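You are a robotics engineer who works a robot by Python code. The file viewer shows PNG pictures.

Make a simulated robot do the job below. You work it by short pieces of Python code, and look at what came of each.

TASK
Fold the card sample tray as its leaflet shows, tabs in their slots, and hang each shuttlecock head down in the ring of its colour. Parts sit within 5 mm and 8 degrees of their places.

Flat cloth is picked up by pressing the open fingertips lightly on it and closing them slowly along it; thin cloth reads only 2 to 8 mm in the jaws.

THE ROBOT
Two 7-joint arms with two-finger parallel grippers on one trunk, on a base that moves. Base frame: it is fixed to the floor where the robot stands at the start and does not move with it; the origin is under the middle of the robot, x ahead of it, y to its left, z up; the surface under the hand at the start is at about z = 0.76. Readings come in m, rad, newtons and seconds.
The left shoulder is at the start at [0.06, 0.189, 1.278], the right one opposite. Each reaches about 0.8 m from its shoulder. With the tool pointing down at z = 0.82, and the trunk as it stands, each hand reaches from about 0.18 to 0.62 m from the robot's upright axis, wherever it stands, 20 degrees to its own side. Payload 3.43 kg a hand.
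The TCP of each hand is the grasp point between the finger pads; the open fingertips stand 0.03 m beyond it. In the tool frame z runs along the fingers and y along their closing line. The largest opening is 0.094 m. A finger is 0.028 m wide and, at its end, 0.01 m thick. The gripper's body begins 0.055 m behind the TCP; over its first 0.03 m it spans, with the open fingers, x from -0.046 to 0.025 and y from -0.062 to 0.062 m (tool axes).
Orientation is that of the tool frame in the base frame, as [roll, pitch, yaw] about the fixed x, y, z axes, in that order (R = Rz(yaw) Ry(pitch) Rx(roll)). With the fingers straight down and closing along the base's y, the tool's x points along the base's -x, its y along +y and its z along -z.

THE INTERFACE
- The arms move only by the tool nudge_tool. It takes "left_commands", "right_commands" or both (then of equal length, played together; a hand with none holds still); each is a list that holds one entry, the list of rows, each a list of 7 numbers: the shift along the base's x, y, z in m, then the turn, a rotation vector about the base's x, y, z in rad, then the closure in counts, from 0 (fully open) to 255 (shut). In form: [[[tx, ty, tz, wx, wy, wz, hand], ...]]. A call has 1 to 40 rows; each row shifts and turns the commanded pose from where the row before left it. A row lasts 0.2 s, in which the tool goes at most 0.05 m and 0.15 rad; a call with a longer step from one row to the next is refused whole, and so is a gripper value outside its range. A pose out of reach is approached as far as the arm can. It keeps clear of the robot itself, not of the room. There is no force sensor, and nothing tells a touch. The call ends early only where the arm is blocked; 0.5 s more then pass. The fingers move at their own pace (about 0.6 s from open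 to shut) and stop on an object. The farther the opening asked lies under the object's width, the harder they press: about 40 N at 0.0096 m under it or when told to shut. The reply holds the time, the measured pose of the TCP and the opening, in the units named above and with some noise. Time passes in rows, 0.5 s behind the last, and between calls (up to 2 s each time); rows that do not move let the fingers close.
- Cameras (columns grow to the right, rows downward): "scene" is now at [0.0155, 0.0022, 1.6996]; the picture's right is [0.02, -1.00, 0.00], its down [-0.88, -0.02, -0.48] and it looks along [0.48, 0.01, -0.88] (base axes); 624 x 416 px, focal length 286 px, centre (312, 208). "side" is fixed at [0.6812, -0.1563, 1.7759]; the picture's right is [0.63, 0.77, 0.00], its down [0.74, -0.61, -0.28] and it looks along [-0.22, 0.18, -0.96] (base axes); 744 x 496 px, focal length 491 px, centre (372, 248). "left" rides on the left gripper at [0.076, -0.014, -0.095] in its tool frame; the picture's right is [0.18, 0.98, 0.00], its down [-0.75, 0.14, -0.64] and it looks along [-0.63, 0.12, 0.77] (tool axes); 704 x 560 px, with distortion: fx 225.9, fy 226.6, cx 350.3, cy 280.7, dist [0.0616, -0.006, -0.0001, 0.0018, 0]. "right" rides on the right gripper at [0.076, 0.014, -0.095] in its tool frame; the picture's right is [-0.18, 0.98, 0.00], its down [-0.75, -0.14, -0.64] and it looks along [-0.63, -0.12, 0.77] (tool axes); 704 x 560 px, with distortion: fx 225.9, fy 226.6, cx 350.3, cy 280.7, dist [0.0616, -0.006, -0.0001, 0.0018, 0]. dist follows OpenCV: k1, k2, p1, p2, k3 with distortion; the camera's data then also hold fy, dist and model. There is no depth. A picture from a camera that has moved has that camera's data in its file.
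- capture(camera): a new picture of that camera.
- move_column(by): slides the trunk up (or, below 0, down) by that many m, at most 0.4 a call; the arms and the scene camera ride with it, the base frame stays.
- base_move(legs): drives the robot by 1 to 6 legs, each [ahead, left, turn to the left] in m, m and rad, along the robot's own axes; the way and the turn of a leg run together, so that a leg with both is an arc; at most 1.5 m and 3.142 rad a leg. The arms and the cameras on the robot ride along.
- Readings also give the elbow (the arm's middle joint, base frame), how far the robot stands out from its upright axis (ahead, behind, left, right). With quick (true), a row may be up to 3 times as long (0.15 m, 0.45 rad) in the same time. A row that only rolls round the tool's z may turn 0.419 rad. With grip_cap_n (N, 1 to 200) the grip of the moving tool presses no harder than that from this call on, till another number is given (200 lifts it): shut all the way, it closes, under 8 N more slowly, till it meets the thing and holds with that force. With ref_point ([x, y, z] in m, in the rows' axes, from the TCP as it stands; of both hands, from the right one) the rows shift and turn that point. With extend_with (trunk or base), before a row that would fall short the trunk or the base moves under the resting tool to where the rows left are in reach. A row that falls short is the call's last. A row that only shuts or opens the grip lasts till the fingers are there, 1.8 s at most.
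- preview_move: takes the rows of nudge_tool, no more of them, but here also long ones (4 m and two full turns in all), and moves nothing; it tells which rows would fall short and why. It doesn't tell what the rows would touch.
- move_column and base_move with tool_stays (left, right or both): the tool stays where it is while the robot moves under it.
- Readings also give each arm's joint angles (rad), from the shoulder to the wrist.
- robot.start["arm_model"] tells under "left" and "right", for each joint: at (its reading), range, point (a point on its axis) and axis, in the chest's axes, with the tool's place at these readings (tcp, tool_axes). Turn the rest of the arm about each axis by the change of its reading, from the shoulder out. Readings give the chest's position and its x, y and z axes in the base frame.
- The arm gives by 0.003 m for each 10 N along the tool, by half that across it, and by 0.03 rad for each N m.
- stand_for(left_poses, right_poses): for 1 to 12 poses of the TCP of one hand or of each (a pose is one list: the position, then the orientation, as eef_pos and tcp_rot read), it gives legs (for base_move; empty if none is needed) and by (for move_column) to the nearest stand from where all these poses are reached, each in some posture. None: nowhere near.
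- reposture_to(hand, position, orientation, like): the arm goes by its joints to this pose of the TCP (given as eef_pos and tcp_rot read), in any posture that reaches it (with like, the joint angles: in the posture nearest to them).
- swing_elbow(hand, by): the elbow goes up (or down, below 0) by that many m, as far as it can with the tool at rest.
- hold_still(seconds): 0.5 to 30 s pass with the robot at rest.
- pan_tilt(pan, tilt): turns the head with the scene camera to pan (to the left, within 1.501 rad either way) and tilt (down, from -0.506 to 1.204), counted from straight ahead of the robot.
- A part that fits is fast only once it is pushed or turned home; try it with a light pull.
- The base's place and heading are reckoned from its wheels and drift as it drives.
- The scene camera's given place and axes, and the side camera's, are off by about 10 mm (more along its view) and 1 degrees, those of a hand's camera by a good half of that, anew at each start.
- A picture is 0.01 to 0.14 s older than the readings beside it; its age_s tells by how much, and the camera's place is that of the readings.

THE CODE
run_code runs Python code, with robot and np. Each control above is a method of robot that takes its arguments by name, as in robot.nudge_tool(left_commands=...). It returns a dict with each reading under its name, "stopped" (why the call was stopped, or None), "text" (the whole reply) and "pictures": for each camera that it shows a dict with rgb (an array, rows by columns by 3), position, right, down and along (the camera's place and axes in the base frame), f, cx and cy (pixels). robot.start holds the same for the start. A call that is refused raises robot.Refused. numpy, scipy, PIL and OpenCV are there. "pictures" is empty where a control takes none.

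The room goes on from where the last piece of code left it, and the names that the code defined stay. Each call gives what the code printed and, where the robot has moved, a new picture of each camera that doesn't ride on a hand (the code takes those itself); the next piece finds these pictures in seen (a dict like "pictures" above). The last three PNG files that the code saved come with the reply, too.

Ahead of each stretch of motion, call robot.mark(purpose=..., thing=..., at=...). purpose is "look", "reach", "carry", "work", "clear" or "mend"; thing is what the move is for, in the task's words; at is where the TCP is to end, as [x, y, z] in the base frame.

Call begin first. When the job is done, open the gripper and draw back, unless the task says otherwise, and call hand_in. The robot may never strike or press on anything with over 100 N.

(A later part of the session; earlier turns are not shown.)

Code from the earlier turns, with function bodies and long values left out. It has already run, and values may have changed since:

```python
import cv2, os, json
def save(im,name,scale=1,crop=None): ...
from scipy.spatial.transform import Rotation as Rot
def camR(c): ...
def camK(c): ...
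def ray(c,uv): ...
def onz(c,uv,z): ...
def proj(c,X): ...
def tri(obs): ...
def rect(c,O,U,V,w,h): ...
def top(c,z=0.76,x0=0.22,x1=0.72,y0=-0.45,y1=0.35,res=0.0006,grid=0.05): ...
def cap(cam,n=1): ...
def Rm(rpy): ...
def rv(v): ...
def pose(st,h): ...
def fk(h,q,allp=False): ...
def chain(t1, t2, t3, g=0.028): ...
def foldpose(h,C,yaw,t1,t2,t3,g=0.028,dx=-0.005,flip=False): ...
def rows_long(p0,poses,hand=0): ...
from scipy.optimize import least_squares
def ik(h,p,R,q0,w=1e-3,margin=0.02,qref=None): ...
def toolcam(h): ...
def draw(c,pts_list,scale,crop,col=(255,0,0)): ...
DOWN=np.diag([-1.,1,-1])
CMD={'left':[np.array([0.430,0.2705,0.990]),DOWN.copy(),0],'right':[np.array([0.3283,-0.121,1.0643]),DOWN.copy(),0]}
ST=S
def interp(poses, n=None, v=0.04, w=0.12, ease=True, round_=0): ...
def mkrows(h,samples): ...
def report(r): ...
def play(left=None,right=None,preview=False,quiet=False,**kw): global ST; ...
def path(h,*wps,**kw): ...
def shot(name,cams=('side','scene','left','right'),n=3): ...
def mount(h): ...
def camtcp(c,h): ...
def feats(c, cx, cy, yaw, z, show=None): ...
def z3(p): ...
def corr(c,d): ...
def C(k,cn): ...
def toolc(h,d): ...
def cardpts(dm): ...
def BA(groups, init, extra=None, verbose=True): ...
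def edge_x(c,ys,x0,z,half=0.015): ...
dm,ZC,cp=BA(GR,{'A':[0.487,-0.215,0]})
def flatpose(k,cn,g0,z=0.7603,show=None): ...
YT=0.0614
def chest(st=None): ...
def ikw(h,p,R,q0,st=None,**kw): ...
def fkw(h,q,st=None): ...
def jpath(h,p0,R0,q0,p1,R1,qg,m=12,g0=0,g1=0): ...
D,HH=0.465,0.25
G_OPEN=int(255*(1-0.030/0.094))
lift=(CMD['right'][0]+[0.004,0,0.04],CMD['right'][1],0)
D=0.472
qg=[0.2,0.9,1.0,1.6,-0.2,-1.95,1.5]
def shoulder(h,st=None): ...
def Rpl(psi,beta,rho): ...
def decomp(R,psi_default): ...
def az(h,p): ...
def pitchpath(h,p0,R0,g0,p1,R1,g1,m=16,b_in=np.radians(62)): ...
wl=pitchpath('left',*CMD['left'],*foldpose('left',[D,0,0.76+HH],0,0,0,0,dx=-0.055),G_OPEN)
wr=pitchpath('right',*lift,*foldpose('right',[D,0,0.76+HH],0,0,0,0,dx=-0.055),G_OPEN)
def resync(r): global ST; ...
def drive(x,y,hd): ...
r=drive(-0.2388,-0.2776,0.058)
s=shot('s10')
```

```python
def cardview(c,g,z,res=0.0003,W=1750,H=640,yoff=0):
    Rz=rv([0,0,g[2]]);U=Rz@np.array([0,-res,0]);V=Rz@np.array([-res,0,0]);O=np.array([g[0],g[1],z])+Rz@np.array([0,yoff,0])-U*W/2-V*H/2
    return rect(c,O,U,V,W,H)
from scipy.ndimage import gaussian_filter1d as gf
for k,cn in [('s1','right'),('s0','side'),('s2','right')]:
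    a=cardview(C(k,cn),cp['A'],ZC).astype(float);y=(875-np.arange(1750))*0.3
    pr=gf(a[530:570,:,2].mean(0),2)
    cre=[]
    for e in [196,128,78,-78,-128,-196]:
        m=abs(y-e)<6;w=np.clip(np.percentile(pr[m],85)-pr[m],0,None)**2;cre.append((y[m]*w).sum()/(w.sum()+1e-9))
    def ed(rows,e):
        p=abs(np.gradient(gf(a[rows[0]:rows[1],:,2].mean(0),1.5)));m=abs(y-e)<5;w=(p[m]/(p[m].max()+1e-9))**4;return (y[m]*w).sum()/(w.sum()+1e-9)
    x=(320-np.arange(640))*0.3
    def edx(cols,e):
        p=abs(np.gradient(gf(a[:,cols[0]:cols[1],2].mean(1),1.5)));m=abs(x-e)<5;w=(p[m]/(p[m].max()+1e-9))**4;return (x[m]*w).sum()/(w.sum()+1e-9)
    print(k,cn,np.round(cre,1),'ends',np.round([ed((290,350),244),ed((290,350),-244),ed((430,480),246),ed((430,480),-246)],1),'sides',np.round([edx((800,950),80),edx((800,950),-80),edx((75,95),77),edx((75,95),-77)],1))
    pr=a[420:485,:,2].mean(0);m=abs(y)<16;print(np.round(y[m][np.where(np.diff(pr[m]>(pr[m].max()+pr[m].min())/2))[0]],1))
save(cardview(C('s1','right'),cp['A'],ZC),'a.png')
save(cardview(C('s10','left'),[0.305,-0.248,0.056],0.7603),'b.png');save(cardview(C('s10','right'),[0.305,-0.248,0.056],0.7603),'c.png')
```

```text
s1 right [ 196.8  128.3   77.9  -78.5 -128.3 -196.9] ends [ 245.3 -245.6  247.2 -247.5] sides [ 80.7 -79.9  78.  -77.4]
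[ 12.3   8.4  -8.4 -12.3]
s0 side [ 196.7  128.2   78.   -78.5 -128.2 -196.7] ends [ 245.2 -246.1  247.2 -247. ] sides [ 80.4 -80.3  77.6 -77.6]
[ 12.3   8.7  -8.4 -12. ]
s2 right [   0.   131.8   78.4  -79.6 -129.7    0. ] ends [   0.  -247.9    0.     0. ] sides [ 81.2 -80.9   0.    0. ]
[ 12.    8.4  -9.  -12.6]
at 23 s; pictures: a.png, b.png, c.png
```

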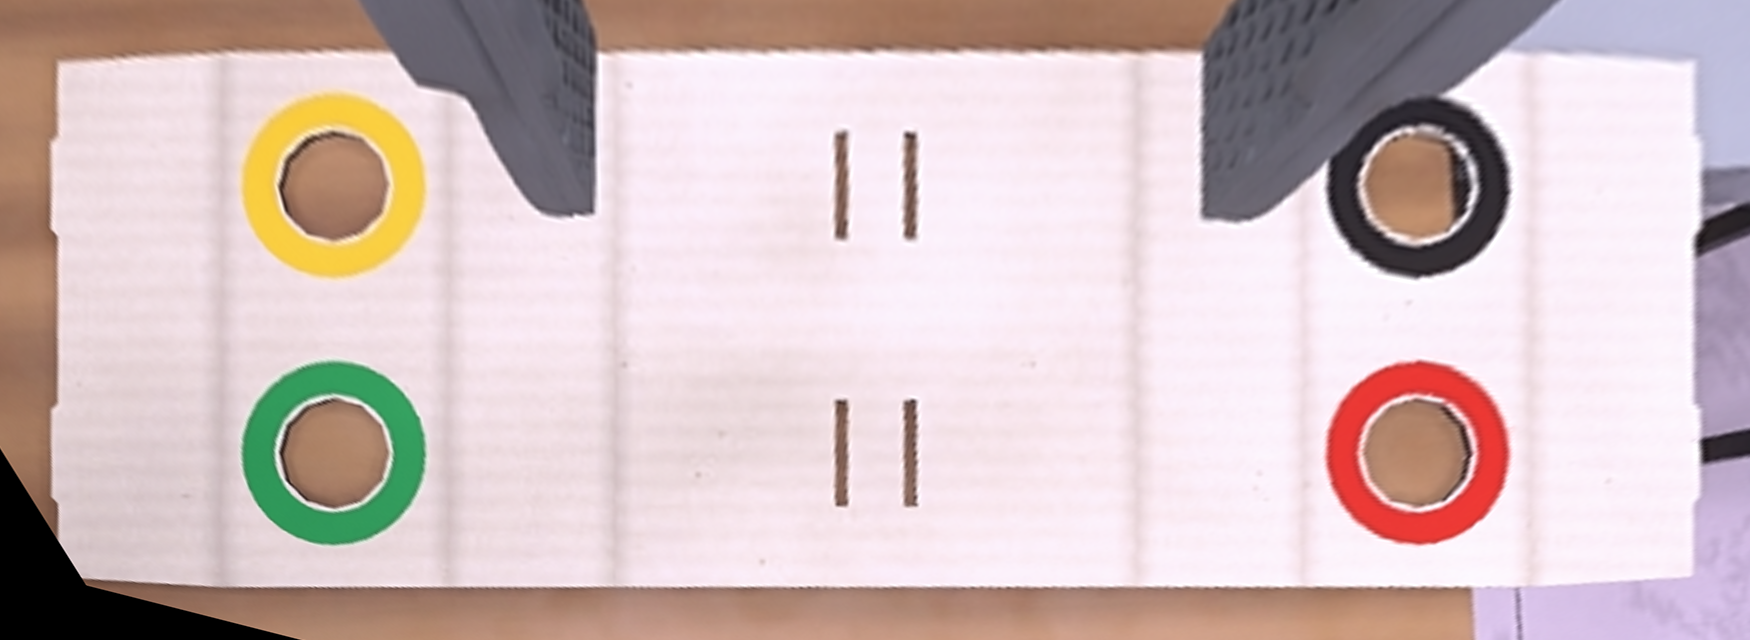

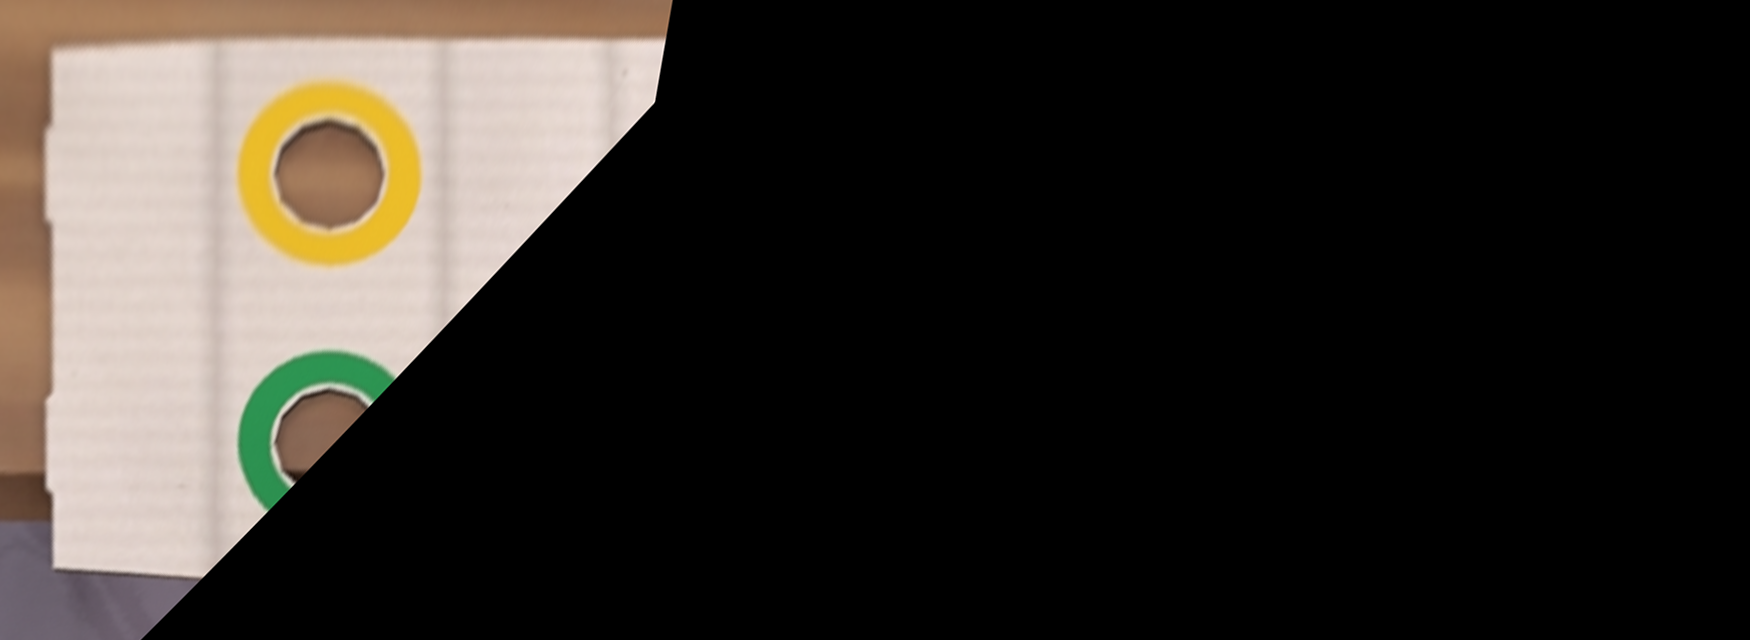

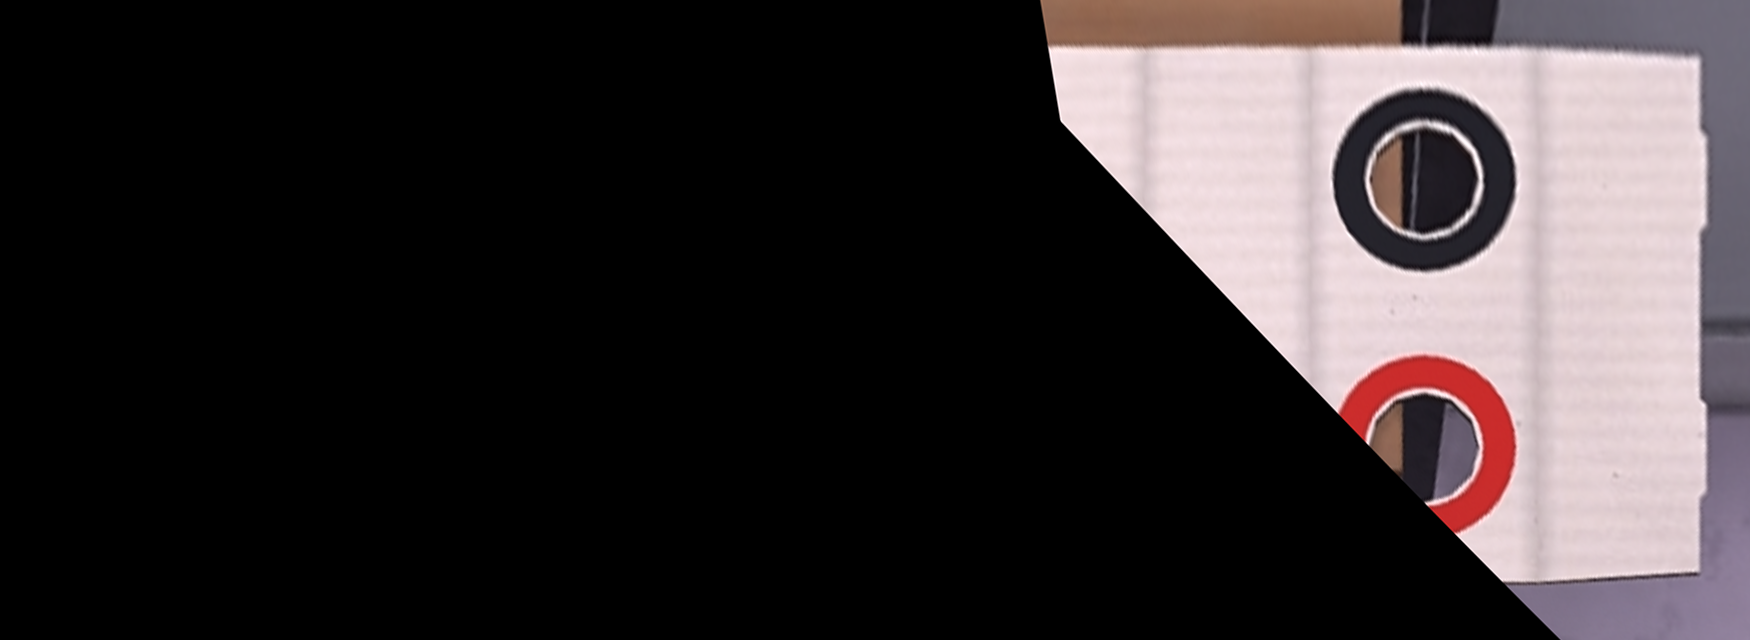

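```python
LB,LW,LT,LF,LTAB,TH=0.0782,0.050,0.0683,0.0487,0.0019,0.002
r=robot.move_column(by=-0.22);resync(r);report(r)
s=shot('s11');save(s['left'],'l.png',1.8);save(s['right'],'r.png',1.8)
print(flatpose('s11','scene',[0.305,-0.248,0.056]))
```

```text
t 25.6 stopped None
left pos [155.9 -29.4 792.9] err mm [-0.4  0.2  0.5] rot err deg [ 0.1  0.  -0.1] open 0.0304 q [ 0.234  0.805  1.36   1.372 -0.253 -1.957  1.475]
right pos [ 178.4 -478.3  793. ] err mm [-0.5 -0.1  0.6] rot err deg [-0.   0.   0.1] open 0.0306 q [ 0.234  0.756  1.44   1.312 -0.248 -1.927  1.482]
chest [-0.2454, -0.2758, 1.0632] base [-0.2445, -0.2762, 0.053]
s11 scene ['yellow', 'green', 'red', 'sNL', 'sNR', 'sFL', 'sFR'] [ 306.3 -248.3] 3.27 rms 0.21
[ 0.306 -0.248  0.057]
at 26 s; pictures: scene, side, l.png, r.png
```

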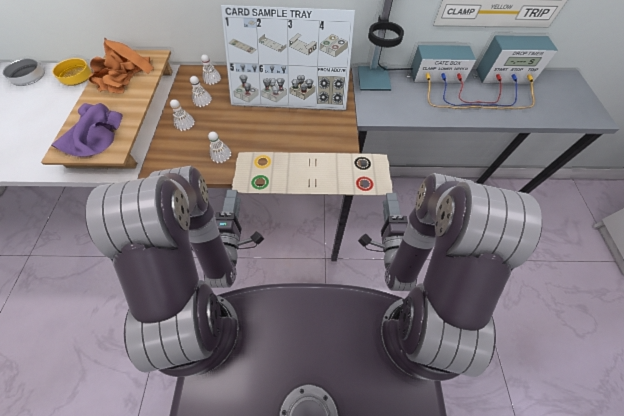

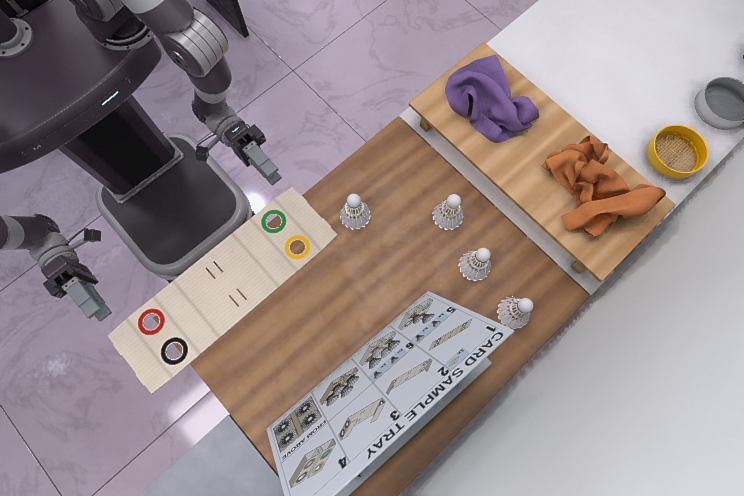

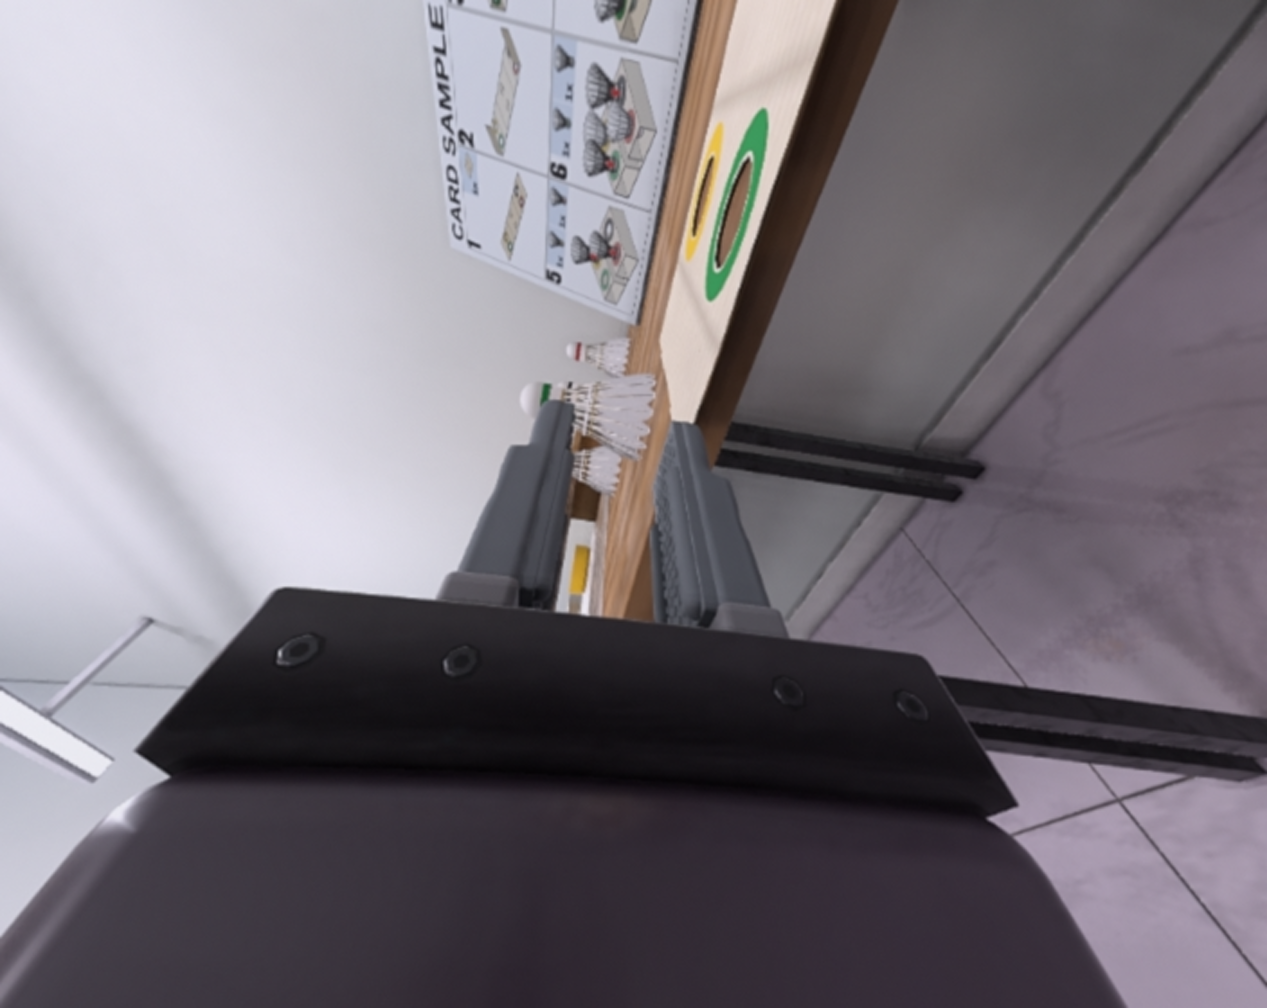

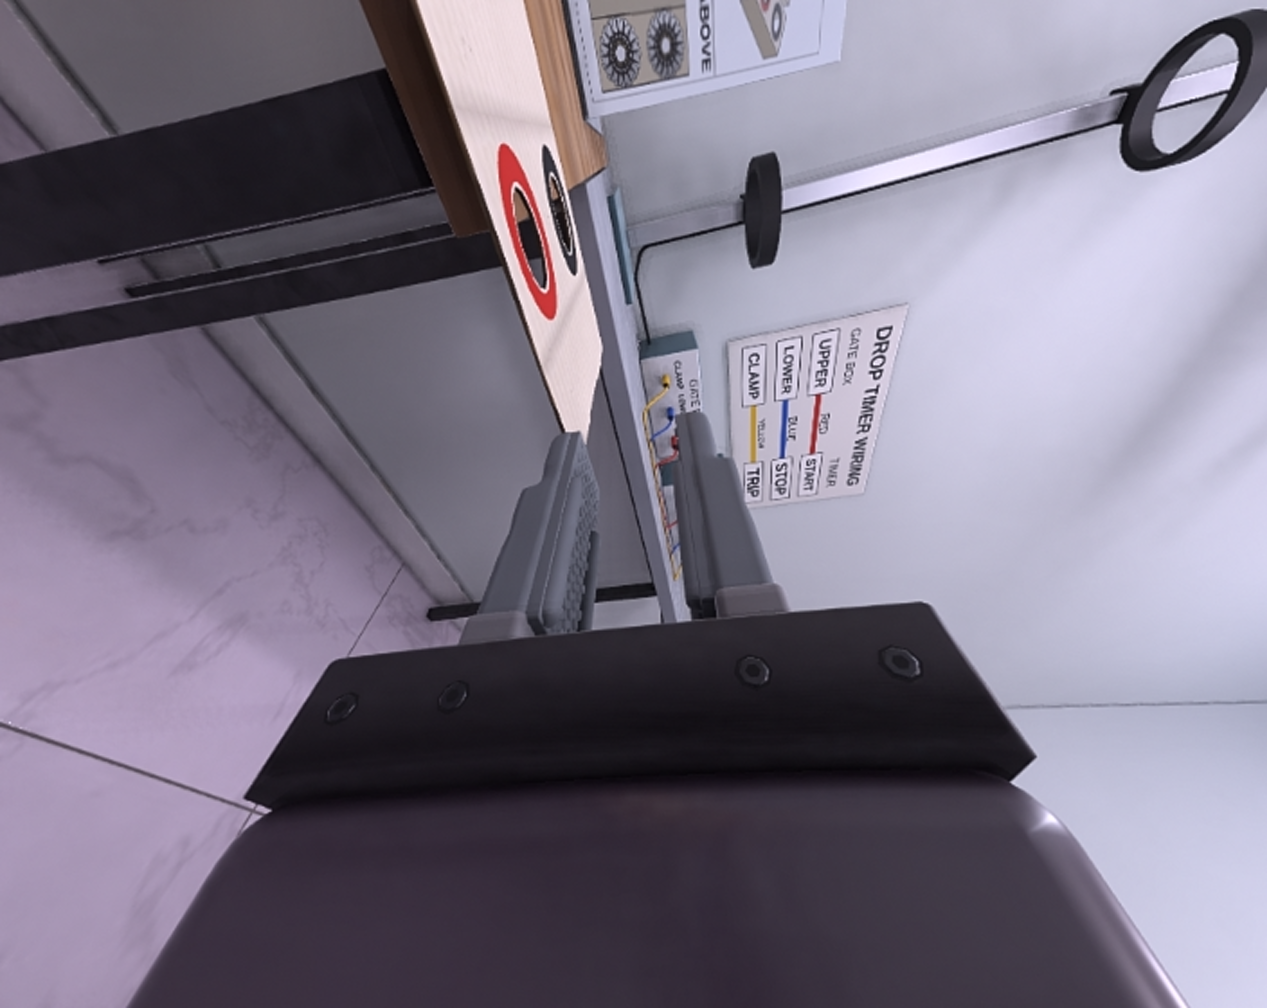

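```python
def panels(g,AL=(0,0,0),AR=(0,0,0),tilt=(0,0)):
    # g = x,y,yaw,z(mid-plane). returns dict name->(origin at hinge on centre line, ex, u, n(inner face normal), length)
    Rz=rv([0,0,g[2]])@rv([tilt[0],tilt[1],0]);c=np.array([g[0],g[1],g[3]]);ex=Rz[:,0];out={'B':(c-Rz[:,1]*LB,ex,Rz[:,1],Rz[:,2],2*LB)}
    for s,A,nm in ((1,AL,'L'),(-1,AR,'R')):
        o=c+Rz[:,1]*s*LB;a=0
        for pn,L,t in zip('WTF',(LW,LT,LF),A):
            a+=np.radians(t);u=Rz@np.array([0,s*np.cos(a),np.sin(a)]);n=Rz@np.array([0,-s*np.sin(a),np.cos(a)])
            out[pn+nm]=(o,ex,u,n,L);o=o+u*L
    return out
def outline(pn):
    # closed polygons in (x,s) with the card on the left of the direction of travel
    if pn=='B':
        L=[[(-.08,0),(.08,0),(.08,2*LB),(-.08,2*LB),(-.08,0)]]
        for x in (-.04,.04):
            for y in (LB-.01035,LB+.01035): L.append([(x-.016,y-.0019),(x-.016,y+.0019),(x+.016,y+.0019),(x+.016,y-.0019),(x-.016,y-.0019)])
        return L
    if pn[0]=='W': return [[(-.08,0),(.08,0),(.08,LW),(-.08,LW),(-.08,0)]]
    if pn[0]=='T':
        th=-np.linspace(0,2*np.pi,25)
        return [[(-.08,0),(.08,0),(.08,LT),(-.08,LT),(-.08,0)]]+[[(x+.0272*np.cos(t),LT/2+.0272*np.sin(t)) for t in th] for x in (-.04,.04)]
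    return [[(-.08,0),(.08,0),(.077,LF),(.0545,LF),(.053,LF+LTAB),(.027,LF+LTAB),(.0255,LF),(-.0255,LF),(-.027,LF+LTAB),(-.053,LF+LTAB),(-.0545,LF),(-.077,LF),(-.08,0)]]
def p3(pl,xs,face):
    o,ex,u,n,L=pl;xs=np.array(xs,float).reshape(-1,2);return o+xs[:,:1]*ex+xs[:,1:]*u+face*TH/2*n
def dens(poly,step=0.004):
    out=[]
    for a,b in zip(poly[:-1],poly[1:]):
        a,b=np.array(a),np.array(b);k=max(1,int(np.linalg.norm(b-a)/step));out+=[a+(b-a)*t for t in np.arange(k)/k]
    return np.array(out+[np.array(poly[-1])])
def wire(c,PN,names=None):
    L=[]
    for pn,pl in PN.items():
        if names and pn not in names: continue
        f=np.sign((c['position']-pl[0])@pl[3])
        L+=[p3(pl,dens(po),f) for po in outline(pn)]
    return L
def samples(pn,step=0.004):
    out=[];L={'B':2*LB,'W':LW,'T':LT,'F':LF}[pn[0]]
    for po in outline(pn):
        for a,b in zip(po[:-1],po[1:]):
            a,b=np.array(a),np.array(b);d=np.linalg.norm(b-a)
            if d<0.005: continue
            if abs(a[1]-b[1])<1e-9 and (a[1]==0 or (a[1]==L and pn[0]!='F')): continue
            k=max(1,int(d/step));t=(b-a)/d
            for q in (np.arange(k)+0.5)/k: out.append((a+(b-a)*q,t,np.array([-t[1],t[0]])))
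    return out
SMP={pn:samples(pn) for pn in ['B','WL','TL','FL','WR','TR','FR']}
def findedges(c,PN,rng=4,names=None,minc=35,bright=110):
    img=np.asarray(c['rgb'])[...,2].astype(np.float32);H,W=img.shape;obs=[]
    for pn,pl in PN.items():
        if names and pn not in names: continue
        f=np.sign((c['position']-pl[0])@pl[3]);sm=SMP[pn]
        q=np.array([s[0] for s in sm]);t=np.array([s[1] for s in sm]);n=np.array([s[2] for s in sm])
        uv=proj(c,p3(pl,q,f));ut=proj(c,p3(pl,q+t*0.001,f))-uv;un=proj(c,p3(pl,q+n*0.001,f))-uv
        for i in range(len(sm)):
            if not(8<uv[i,0]<W-8 and 8<uv[i,1]<H-8) or np.linalg.norm(ut[i])<1e-3: continue
            nn=np.array([-ut[i,1],ut[i,0]])/np.linalg.norm(ut[i]);nn*=np.sign(nn@un[i])
            r_=np.arange(-rng-1.5,rng+1.51,0.25);pp=(uv[i]+r_[:,None]*nn).astype(np.float32)
            pr=cv2.remap(img,pp[None,:,0],pp[None,:,1],cv2.INTER_CUBIC)[0];d=pr[8:]-pr[:-8];k=d.argmax()
            if d[k]<minc or k in(0,len(d)-1) or pr[k+8]<bright: continue
            off=r_[k+4]+0.25*0.5*(d[k-1]-d[k+1])/(d[k-1]-2*d[k]+d[k+1]-1e-9)
            obs.append((pn,q[i],f,uv[i]+off*nn,nn))
    return obs
def edgeres(c,PN,obs):
    if not obs: return np.zeros(0)
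    X=np.array([p3(PN[o[0]],o[1],o[2])[0] for o in obs]);return ((proj(c,X)-np.array([o[3] for o in obs]))*np.array([o[4] for o in obs])).sum(1)
def fitcard(cs,mk,x0,sig,names=None,rngs=(5,3,1.5),**kw):
    x=np.array(x0,float);x0=x.copy();sig=np.array(sig,float)
    for rg in rngs:
        O=[findedges(c,mk(x),rg,names,**kw) for c in cs]
        s=least_squares(lambda v:np.r_[np.concatenate([edgeres(c,mk(v),o) for c,o in zip(cs,O)])/0.5,(v-x0)/sig],x,x_scale=sig,loss='cauchy',f_scale=max(1,rg/2));x=s.x
    print('n',[len(o) for o in O],'mad',[round(float(np.median(abs(edgeres(c,mk(x),o)))),2) for c,o in zip(cs,O) if o])
    return x
g0=[0.307,-0.248,0.057,0.7595];FIT={}
for h in ['left','right']:
    x=fitcard([C('s10',h),C('s11',h)],lambda v:panels(v),g0,[.005,.005,.01,.003]);FIT[h]=x;print(h,x*1000)
    x1=fitcard([C('s11',h)],lambda v:panels(v),x,[.005,.005,.01,.003]);print(h,'s11 only',x1*1000)
    x1=fitcard([C('s10',h)],lambda v:panels(v),x,[.005,.005,.01,.003]);print(h,'s10 only',x1*1000)
save(np.hstack([draw(C('s11',h),wire(C('s11',h),panels(FIT[h])),3.5,cr) for h,cr in (('left',(290,0,510,280)),('right',(190,0,410,280)))]),'a.png')
```

```text
n [124, 132] mad [0.22, 0.3]
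left [ 307.9   -246.435   59.589  760.65 ]
n [133] mad [0.26]
left s11 only [ 302.452 -246.89    56.275  761.269]
n [124] mad [0.13]
left s10 only [ 307.143 -246.785   58.501  761.409]
n [132, 146] mad [0.13, 0.17]
right [ 306.502 -249.919   55.963  759.891]
n [145] mad [0.18]
right s11 only [ 305.961 -249.799   53.828  760.078]
n [132] mad [0.13]
right s10 only [ 306.654 -249.932   55.766  759.777]
at 26 s; pictures: a.png
```

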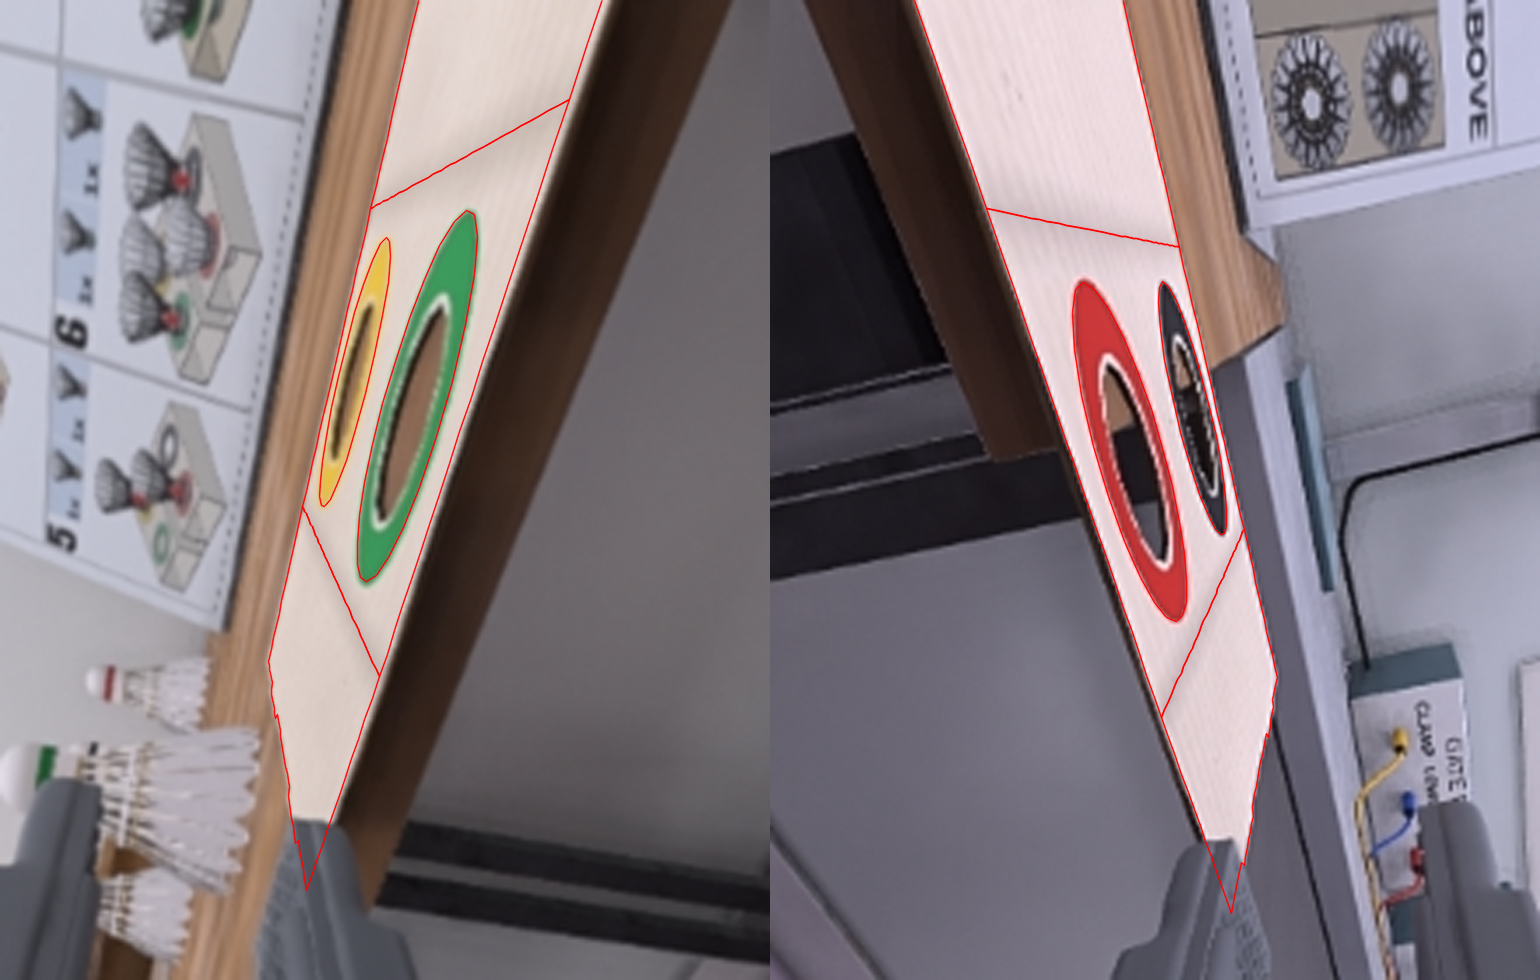

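```python
YC=0.057
GC={'left':np.array([0.3072,-0.2473,YC,0.7603]),'right':np.array([0.3066,-0.2491,YC,0.7599])}
def edgeC(h): g=GC[h];return np.array([g[0],g[1],g[3]])+rv([0,0,g[2]])@np.array([-0.08,0,0])
GG={'left':0.028,'right':0.028}
def FP(h,t,dx=-0.006,grip=255,dz=0,do=0,**kw):
    p,R=foldpose(h,edgeC(h),GC[h][2],*t,g=kw.pop('g',GG[h]),dx=dx,**kw)
    return (p+np.array([0,0,dz])+rv([0,0,GC[h][2]])@np.array([0,do*(1 if h=='left' else -1),0]),R,grip)
robot.mark(purpose='reach',thing='card sample tray: its two end flaps',at=list(map(float,FP('right',(0,0,0))[0])))
r=play(**{h:path(h,FP(h,(0,0,0),dx=-0.042,grip=G_OPEN),FP(h,(0,0,0),grip=G_OPEN),n=7,round_=1) for h in ['left','right']})
s=shot('s12')
for h in ['left','right']:
    print(h,camtcp(s[h],h)[0]*1000)
    x=fitcard([C('s12',h)],lambda v:panels(v),GC[h],[.002,.003,.003,.003]);print(h,x*1000)
save(np.hstack([draw(C('s12',h),wire(C('s12',h),panels(GC[h])),3,cr) for h,cr in (('left',(230,0,490,350)),('right',(220,0,480,350)))]),'a.png')
save(s['side'],'b.png',4,(50,130,350,410))
```

```text
t 28.0 stopped None
left pos [209.1 -27.1 759.7] err mm [ 0.5  1.  -0.6] rot err deg [ 0.1 -0.  -0.2] open 0.0304 q [ 0.173  0.857  1.374  1.105 -0.175 -1.763  1.538]
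right pos [ 235.5 -479.4  758.7] err mm [ 2.  -1.3 -1.2] rot err deg [-0.1  0.   0.2] open 0.0306 q [ 0.195  0.869  1.344  1.126 -0.206 -1.766  1.529]
chest [-0.2466, -0.2751, 1.052] base [-0.2445, -0.2762, 0.053]
left [209.687 -26.941 756.95 ]
n [99] mad [0.22]
left [ 298.763 -245.916   56.87   759.463]
right [ 236.078 -479.031  757.549]
n [134] mad [0.24]
right [ 306.118 -250.287   56.987  758.901]
at 28 s; pictures: scene, side, a.png, b.png
```

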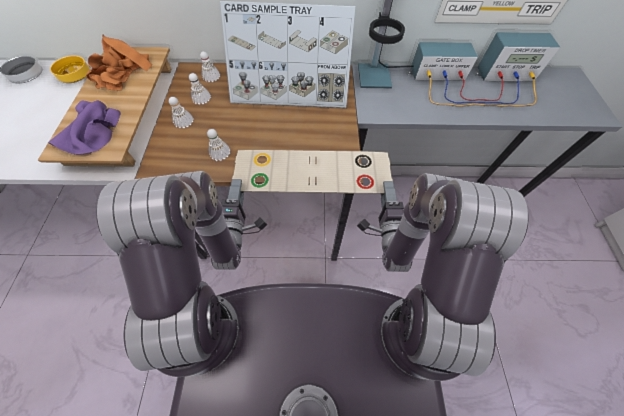

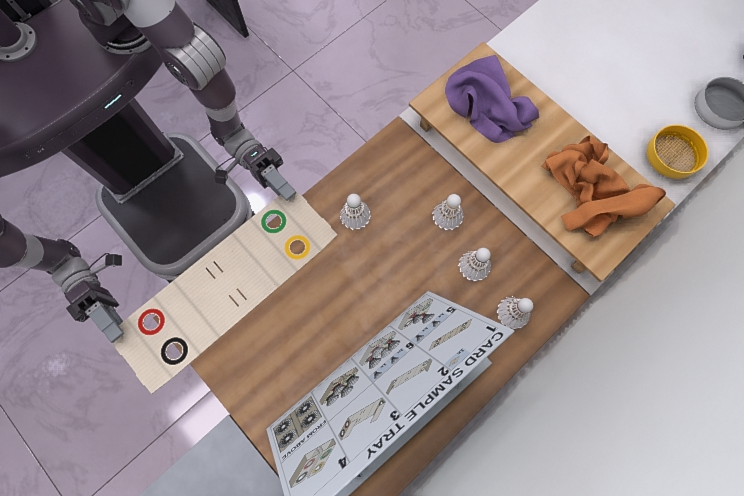

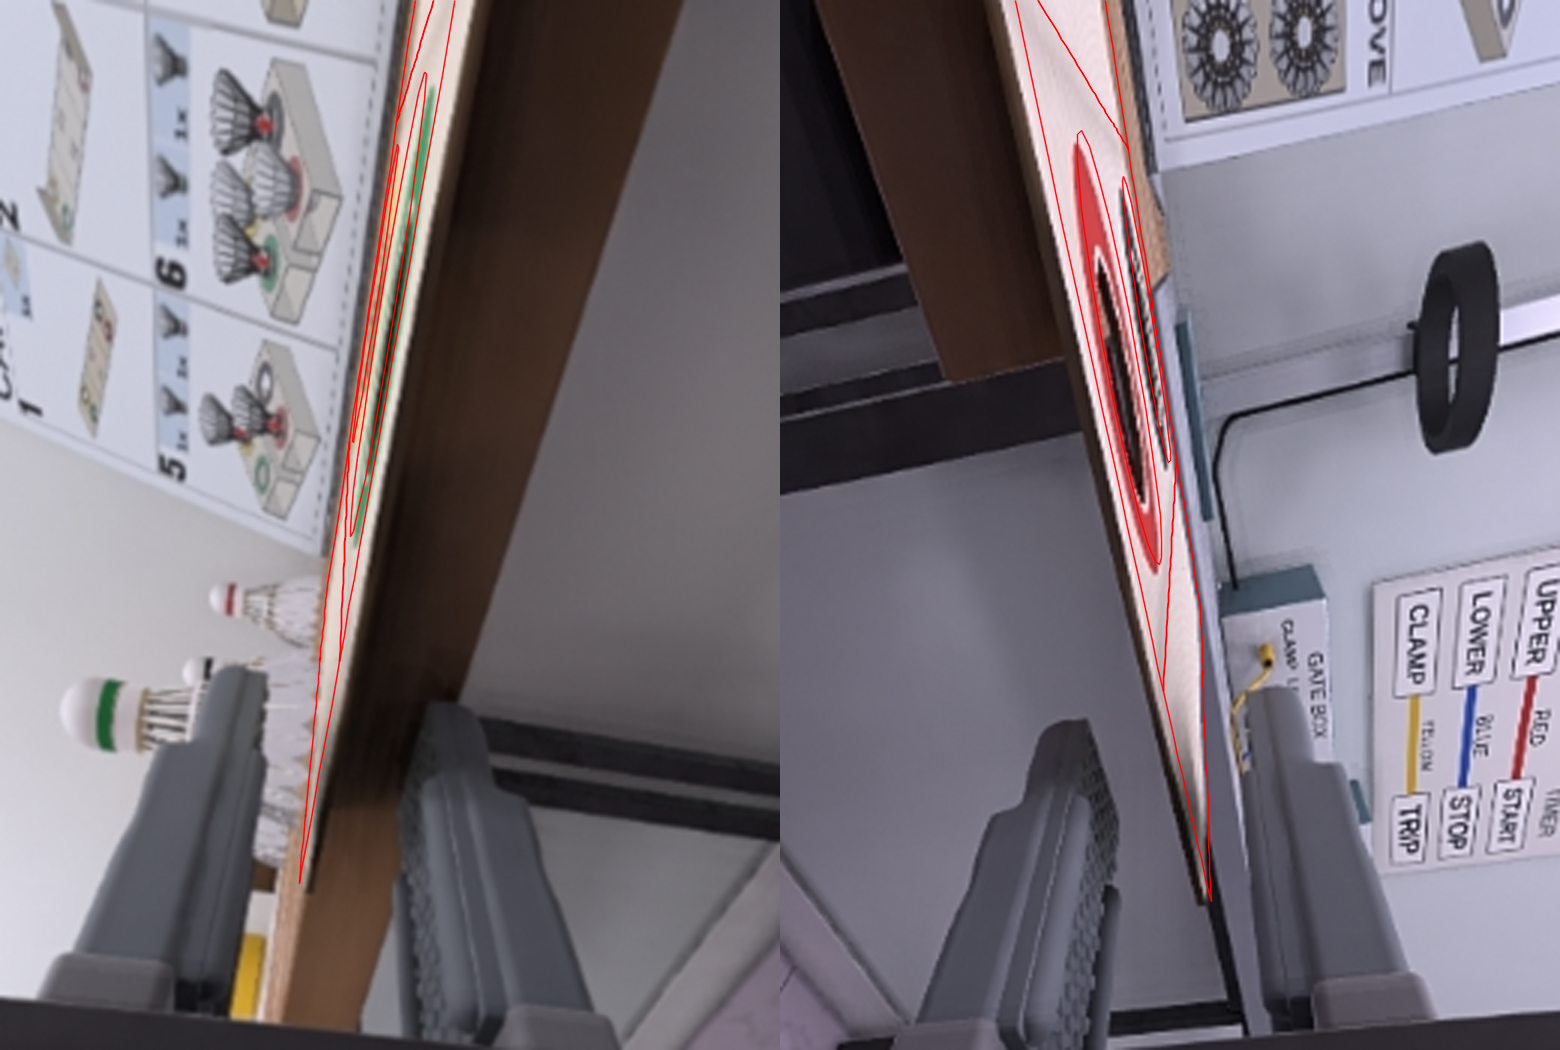

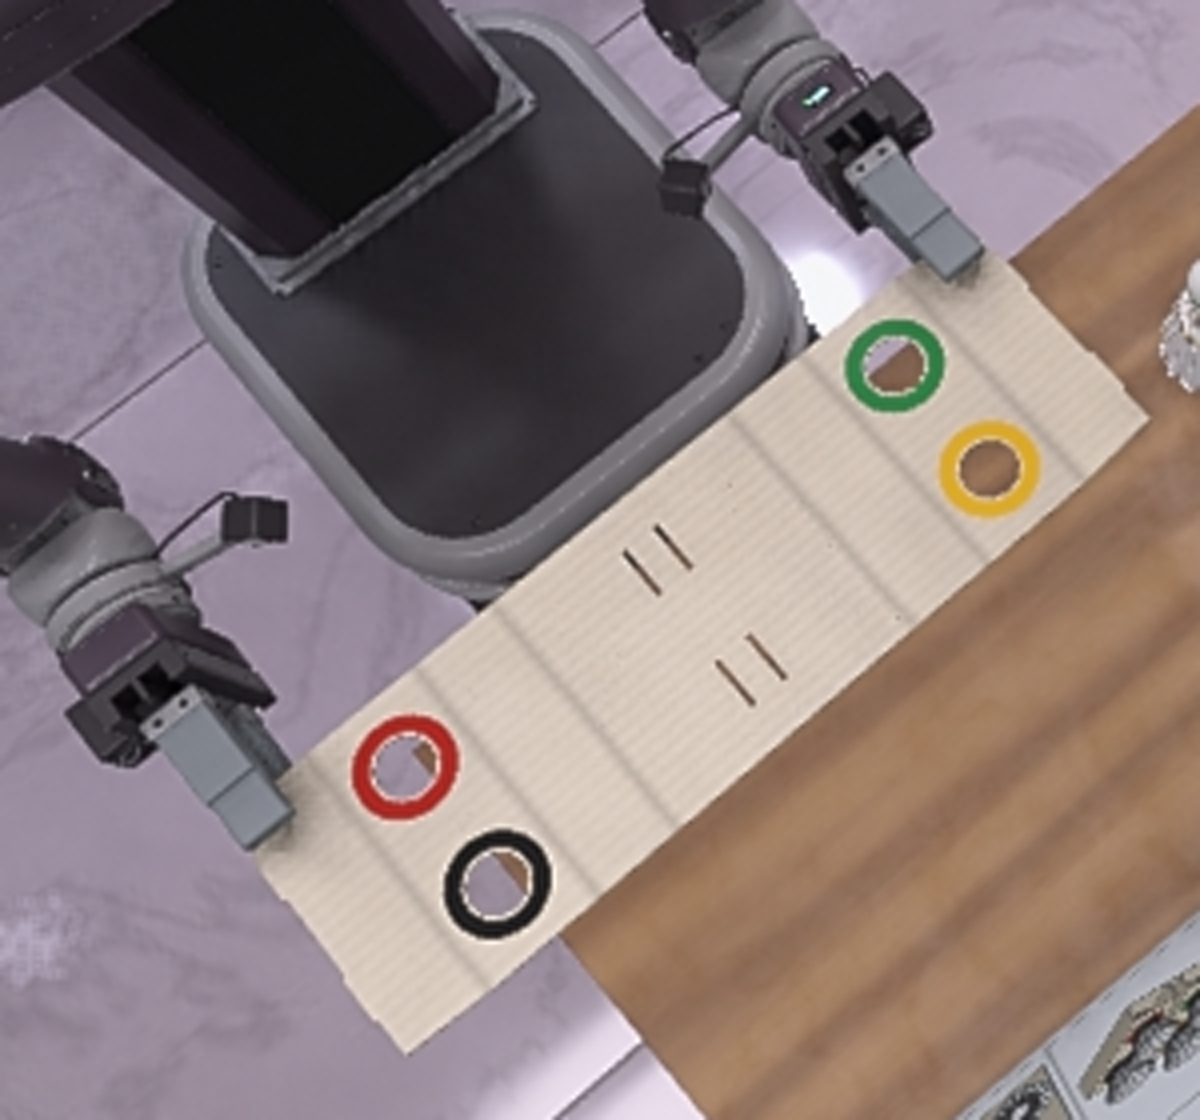

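```python
s=shot('s13')
for h in ['left','right']:
    p,R=camtcp(s[h],h);print(h,p*1000,CMD[h][0]*1000)
    x=fitcard([C('s13',h)],lambda v:panels([GC[h][0],v[0],YC,v[1]]),GC[h][[1,3]],[.003,.003]);print(h,x*1000,'card above tcp',(x[1]-p[2])*1000)
    q=rv([0,0,-YC])@(p-[GC[h][0],x[0],x[1]]);print(' g',abs(q[1])*1000-196.5,'dx',q[0]*1000+80)
```

```text
left [209.687 -26.941 756.95 ] [208.55  -28.064 760.3  ]
n [102] mad [0.44]
left [-245.911  759.107] card above tcp 2.157167467724097
 g 27.670467253106438 dx -4.879966935978672
right [ 236.078 -479.031  757.549] [ 233.529 -478.135  759.9  ]
n [133] mad [0.21]
right [-250.265  758.857] card above tcp 1.307771419726489
 g 27.87603364342337 dx -3.4405179117631377
at 28 s; pictures: none, as the robot has not moved
```

```python
GC['left'][3]=0.7624;GC['right'][3]=0.7612
robot.mark(purpose='work',thing='card sample tray: fold both end flaps up',at=list(map(float,FP('right',(0,0,90))[0])))
r=play(**{h:[FP(h,(0,0,0),grip=G_OPEN),FP(h,(0,0,0)),FP(h,(0,0,0))] for h in ['left','right']},grip_cap_n=20)
def angseq(a,b,n,ease=True):
    vel=np.ones(n)
    if ease and n>=4: vel[0]=vel[-1]=0.4;vel[1]=vel[-2]=0.8
    t=np.cumsum(vel)/vel.sum();return [np.array(a,float)+(np.array(b,float)-a)*x for x in t]
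if max(r['left_opening'],r['right_opening'])<0.006:
    r=play(**{h:[FP(h,t) for t in angseq((0,0,0),(0,0,45),8)] for h in ['left','right']})
s=shot('s14')
save(np.hstack([draw(C('s14',h),wire(C('s14',h),panels(GC[h]-[0,0,0,0.002],(0,0,45),(0,0,45))),1.6,(100,0,600,400)) for h in ('left','right')]),'a.png')
save(s['side'],'b.png',4,(50,130,350,410))
```

```text
t 30.1 stopped None
left pos [209.3 -29.  761.9] err mm [ 0.7 -0.9 -0.5] rot err deg [-0.   0.  -0.1] open 0.0047 q [ 0.168  0.846  1.377  1.114 -0.168 -1.766  1.539]
right pos [ 233.8 -478.2  760.6] err mm [ 0.3 -0.1 -0.6] rot err deg [0.  0.3 0.1] open 0.0048 q [ 0.192  0.859  1.346  1.134 -0.201 -1.763  1.531]
chest [-0.2466, -0.2751, 1.052] base [-0.2445, -0.2762, 0.053]
t 32.0 stopped None
left pos [209.9 -37.2 781.1] err mm [ 0.9 -0.9 -1.1] rot err deg [-0.4 -0.1 -0.2] open 0.0014 q [ 0.127  0.742  1.414  1.169 -0.129 -1.754  0.77 ]
right pos [ 234.8 -470.2  781.2] err mm [ 1.7 -0.3  0.2] rot err deg [ 0.3 -0.1 -0.2] open 0.0049 q [ 0.147  0.744  1.422  1.148 -0.148 -1.744  0.766]
chest [-0.2466, -0.2758, 1.0532] base [-0.2445, -0.2762, 0.053]
at 32 s; pictures: scene, side, a.png, b.png
```

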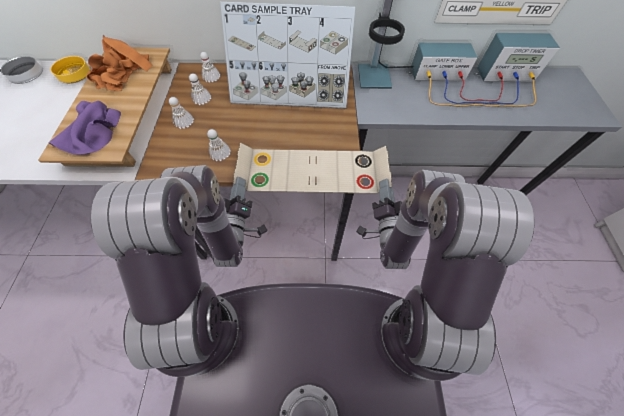

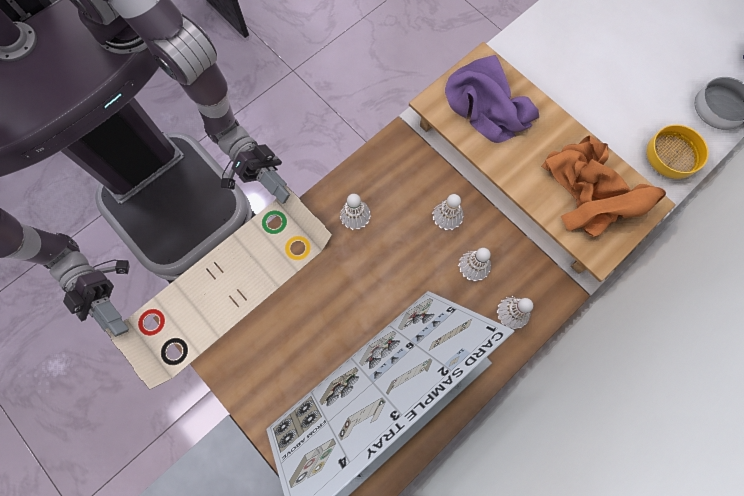

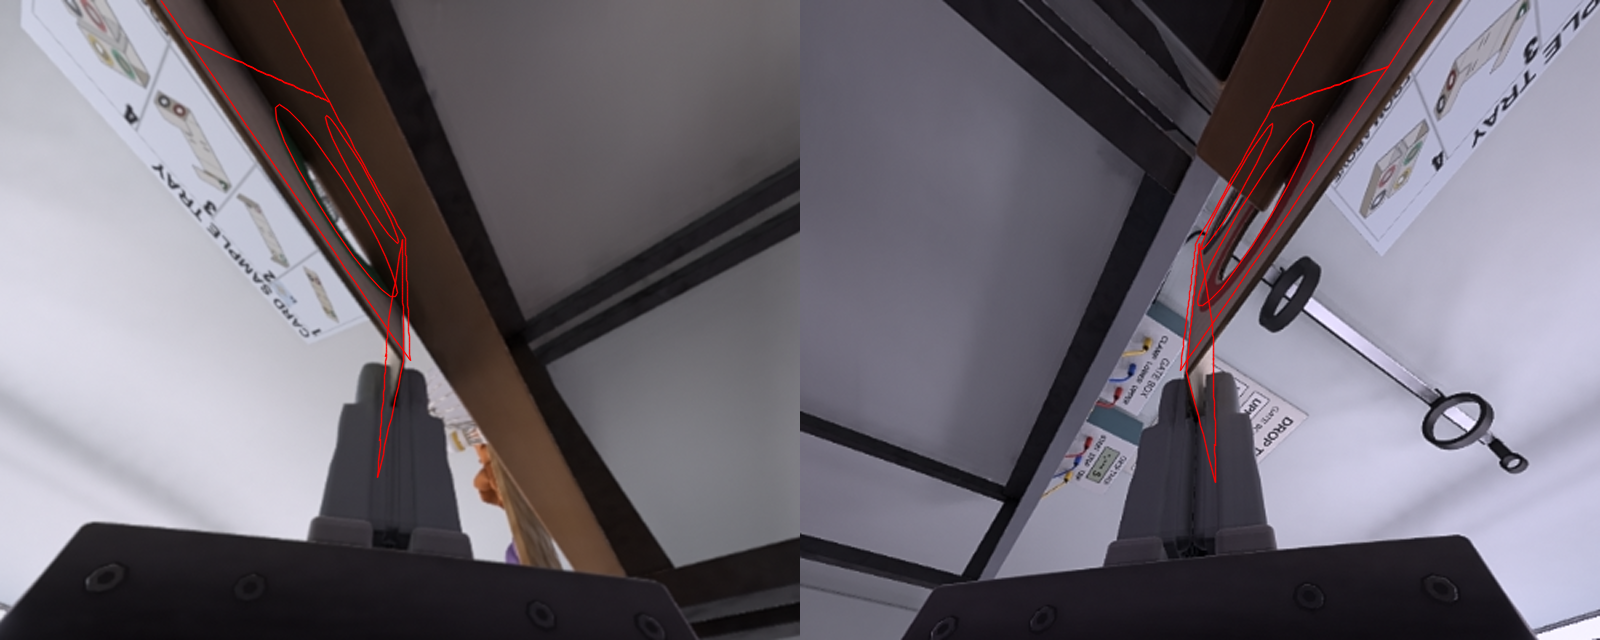

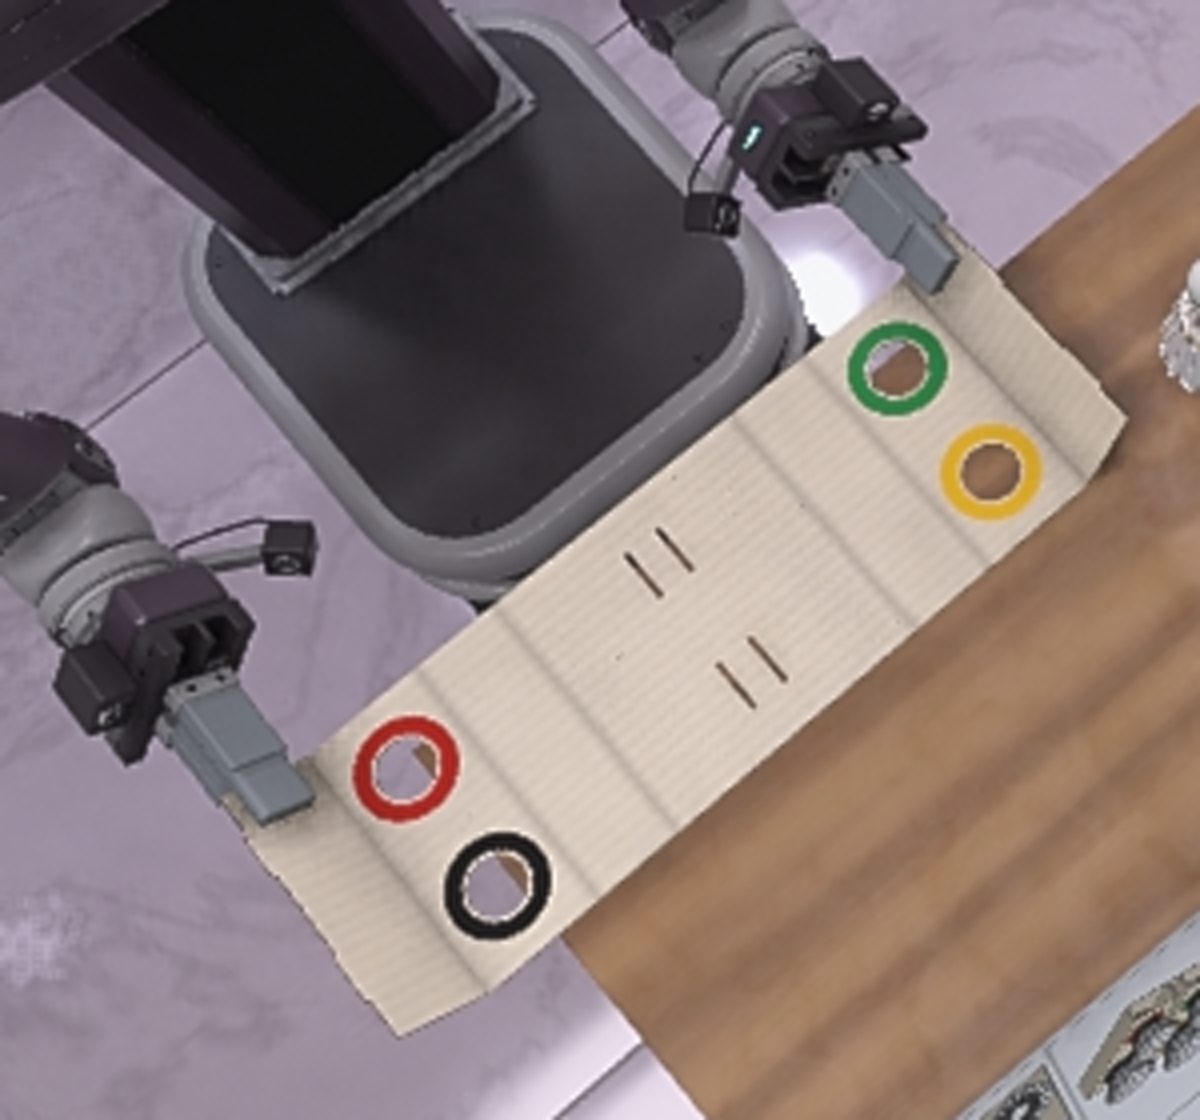

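```python
r=play(**{h:[FP(h,t) for t in angseq((0,0,45),(0,0,112),11)] for h in ['left','right']})
s=shot('s15')
save(np.hstack([draw(C('s15',h),wire(C('s15',h),panels(GC[h]-[0,0,0,0.002],(0,0,112),(0,0,112))),2.4,(190,120,520,400)) for h in ('left','right')]),'a.png')
save(s['side'],'b.png',4,(50,130,350,410))
```

```text
t 35.0 stopped None
left pos [212.7 -68.4 787.6] err mm [ 2.  -1.9 -0.8] rot err deg [-0.1 -0.1 -0. ] open 0.0013 q [-0.03   0.703  1.431  1.187  0.033 -1.756 -0.379]
right pos [ 234.  -438.1  786.3] err mm [ 2.7  1.6 -0.9] rot err deg [-0.1  0.   0.1] open 0.001 q [-0.003  0.696  1.449  1.166 -0.002 -1.742 -0.386]
chest [-0.2465, -0.2758, 1.0532] base [-0.2445, -0.2762, 0.053]
at 35 s; pictures: scene, side, a.png, b.png
```

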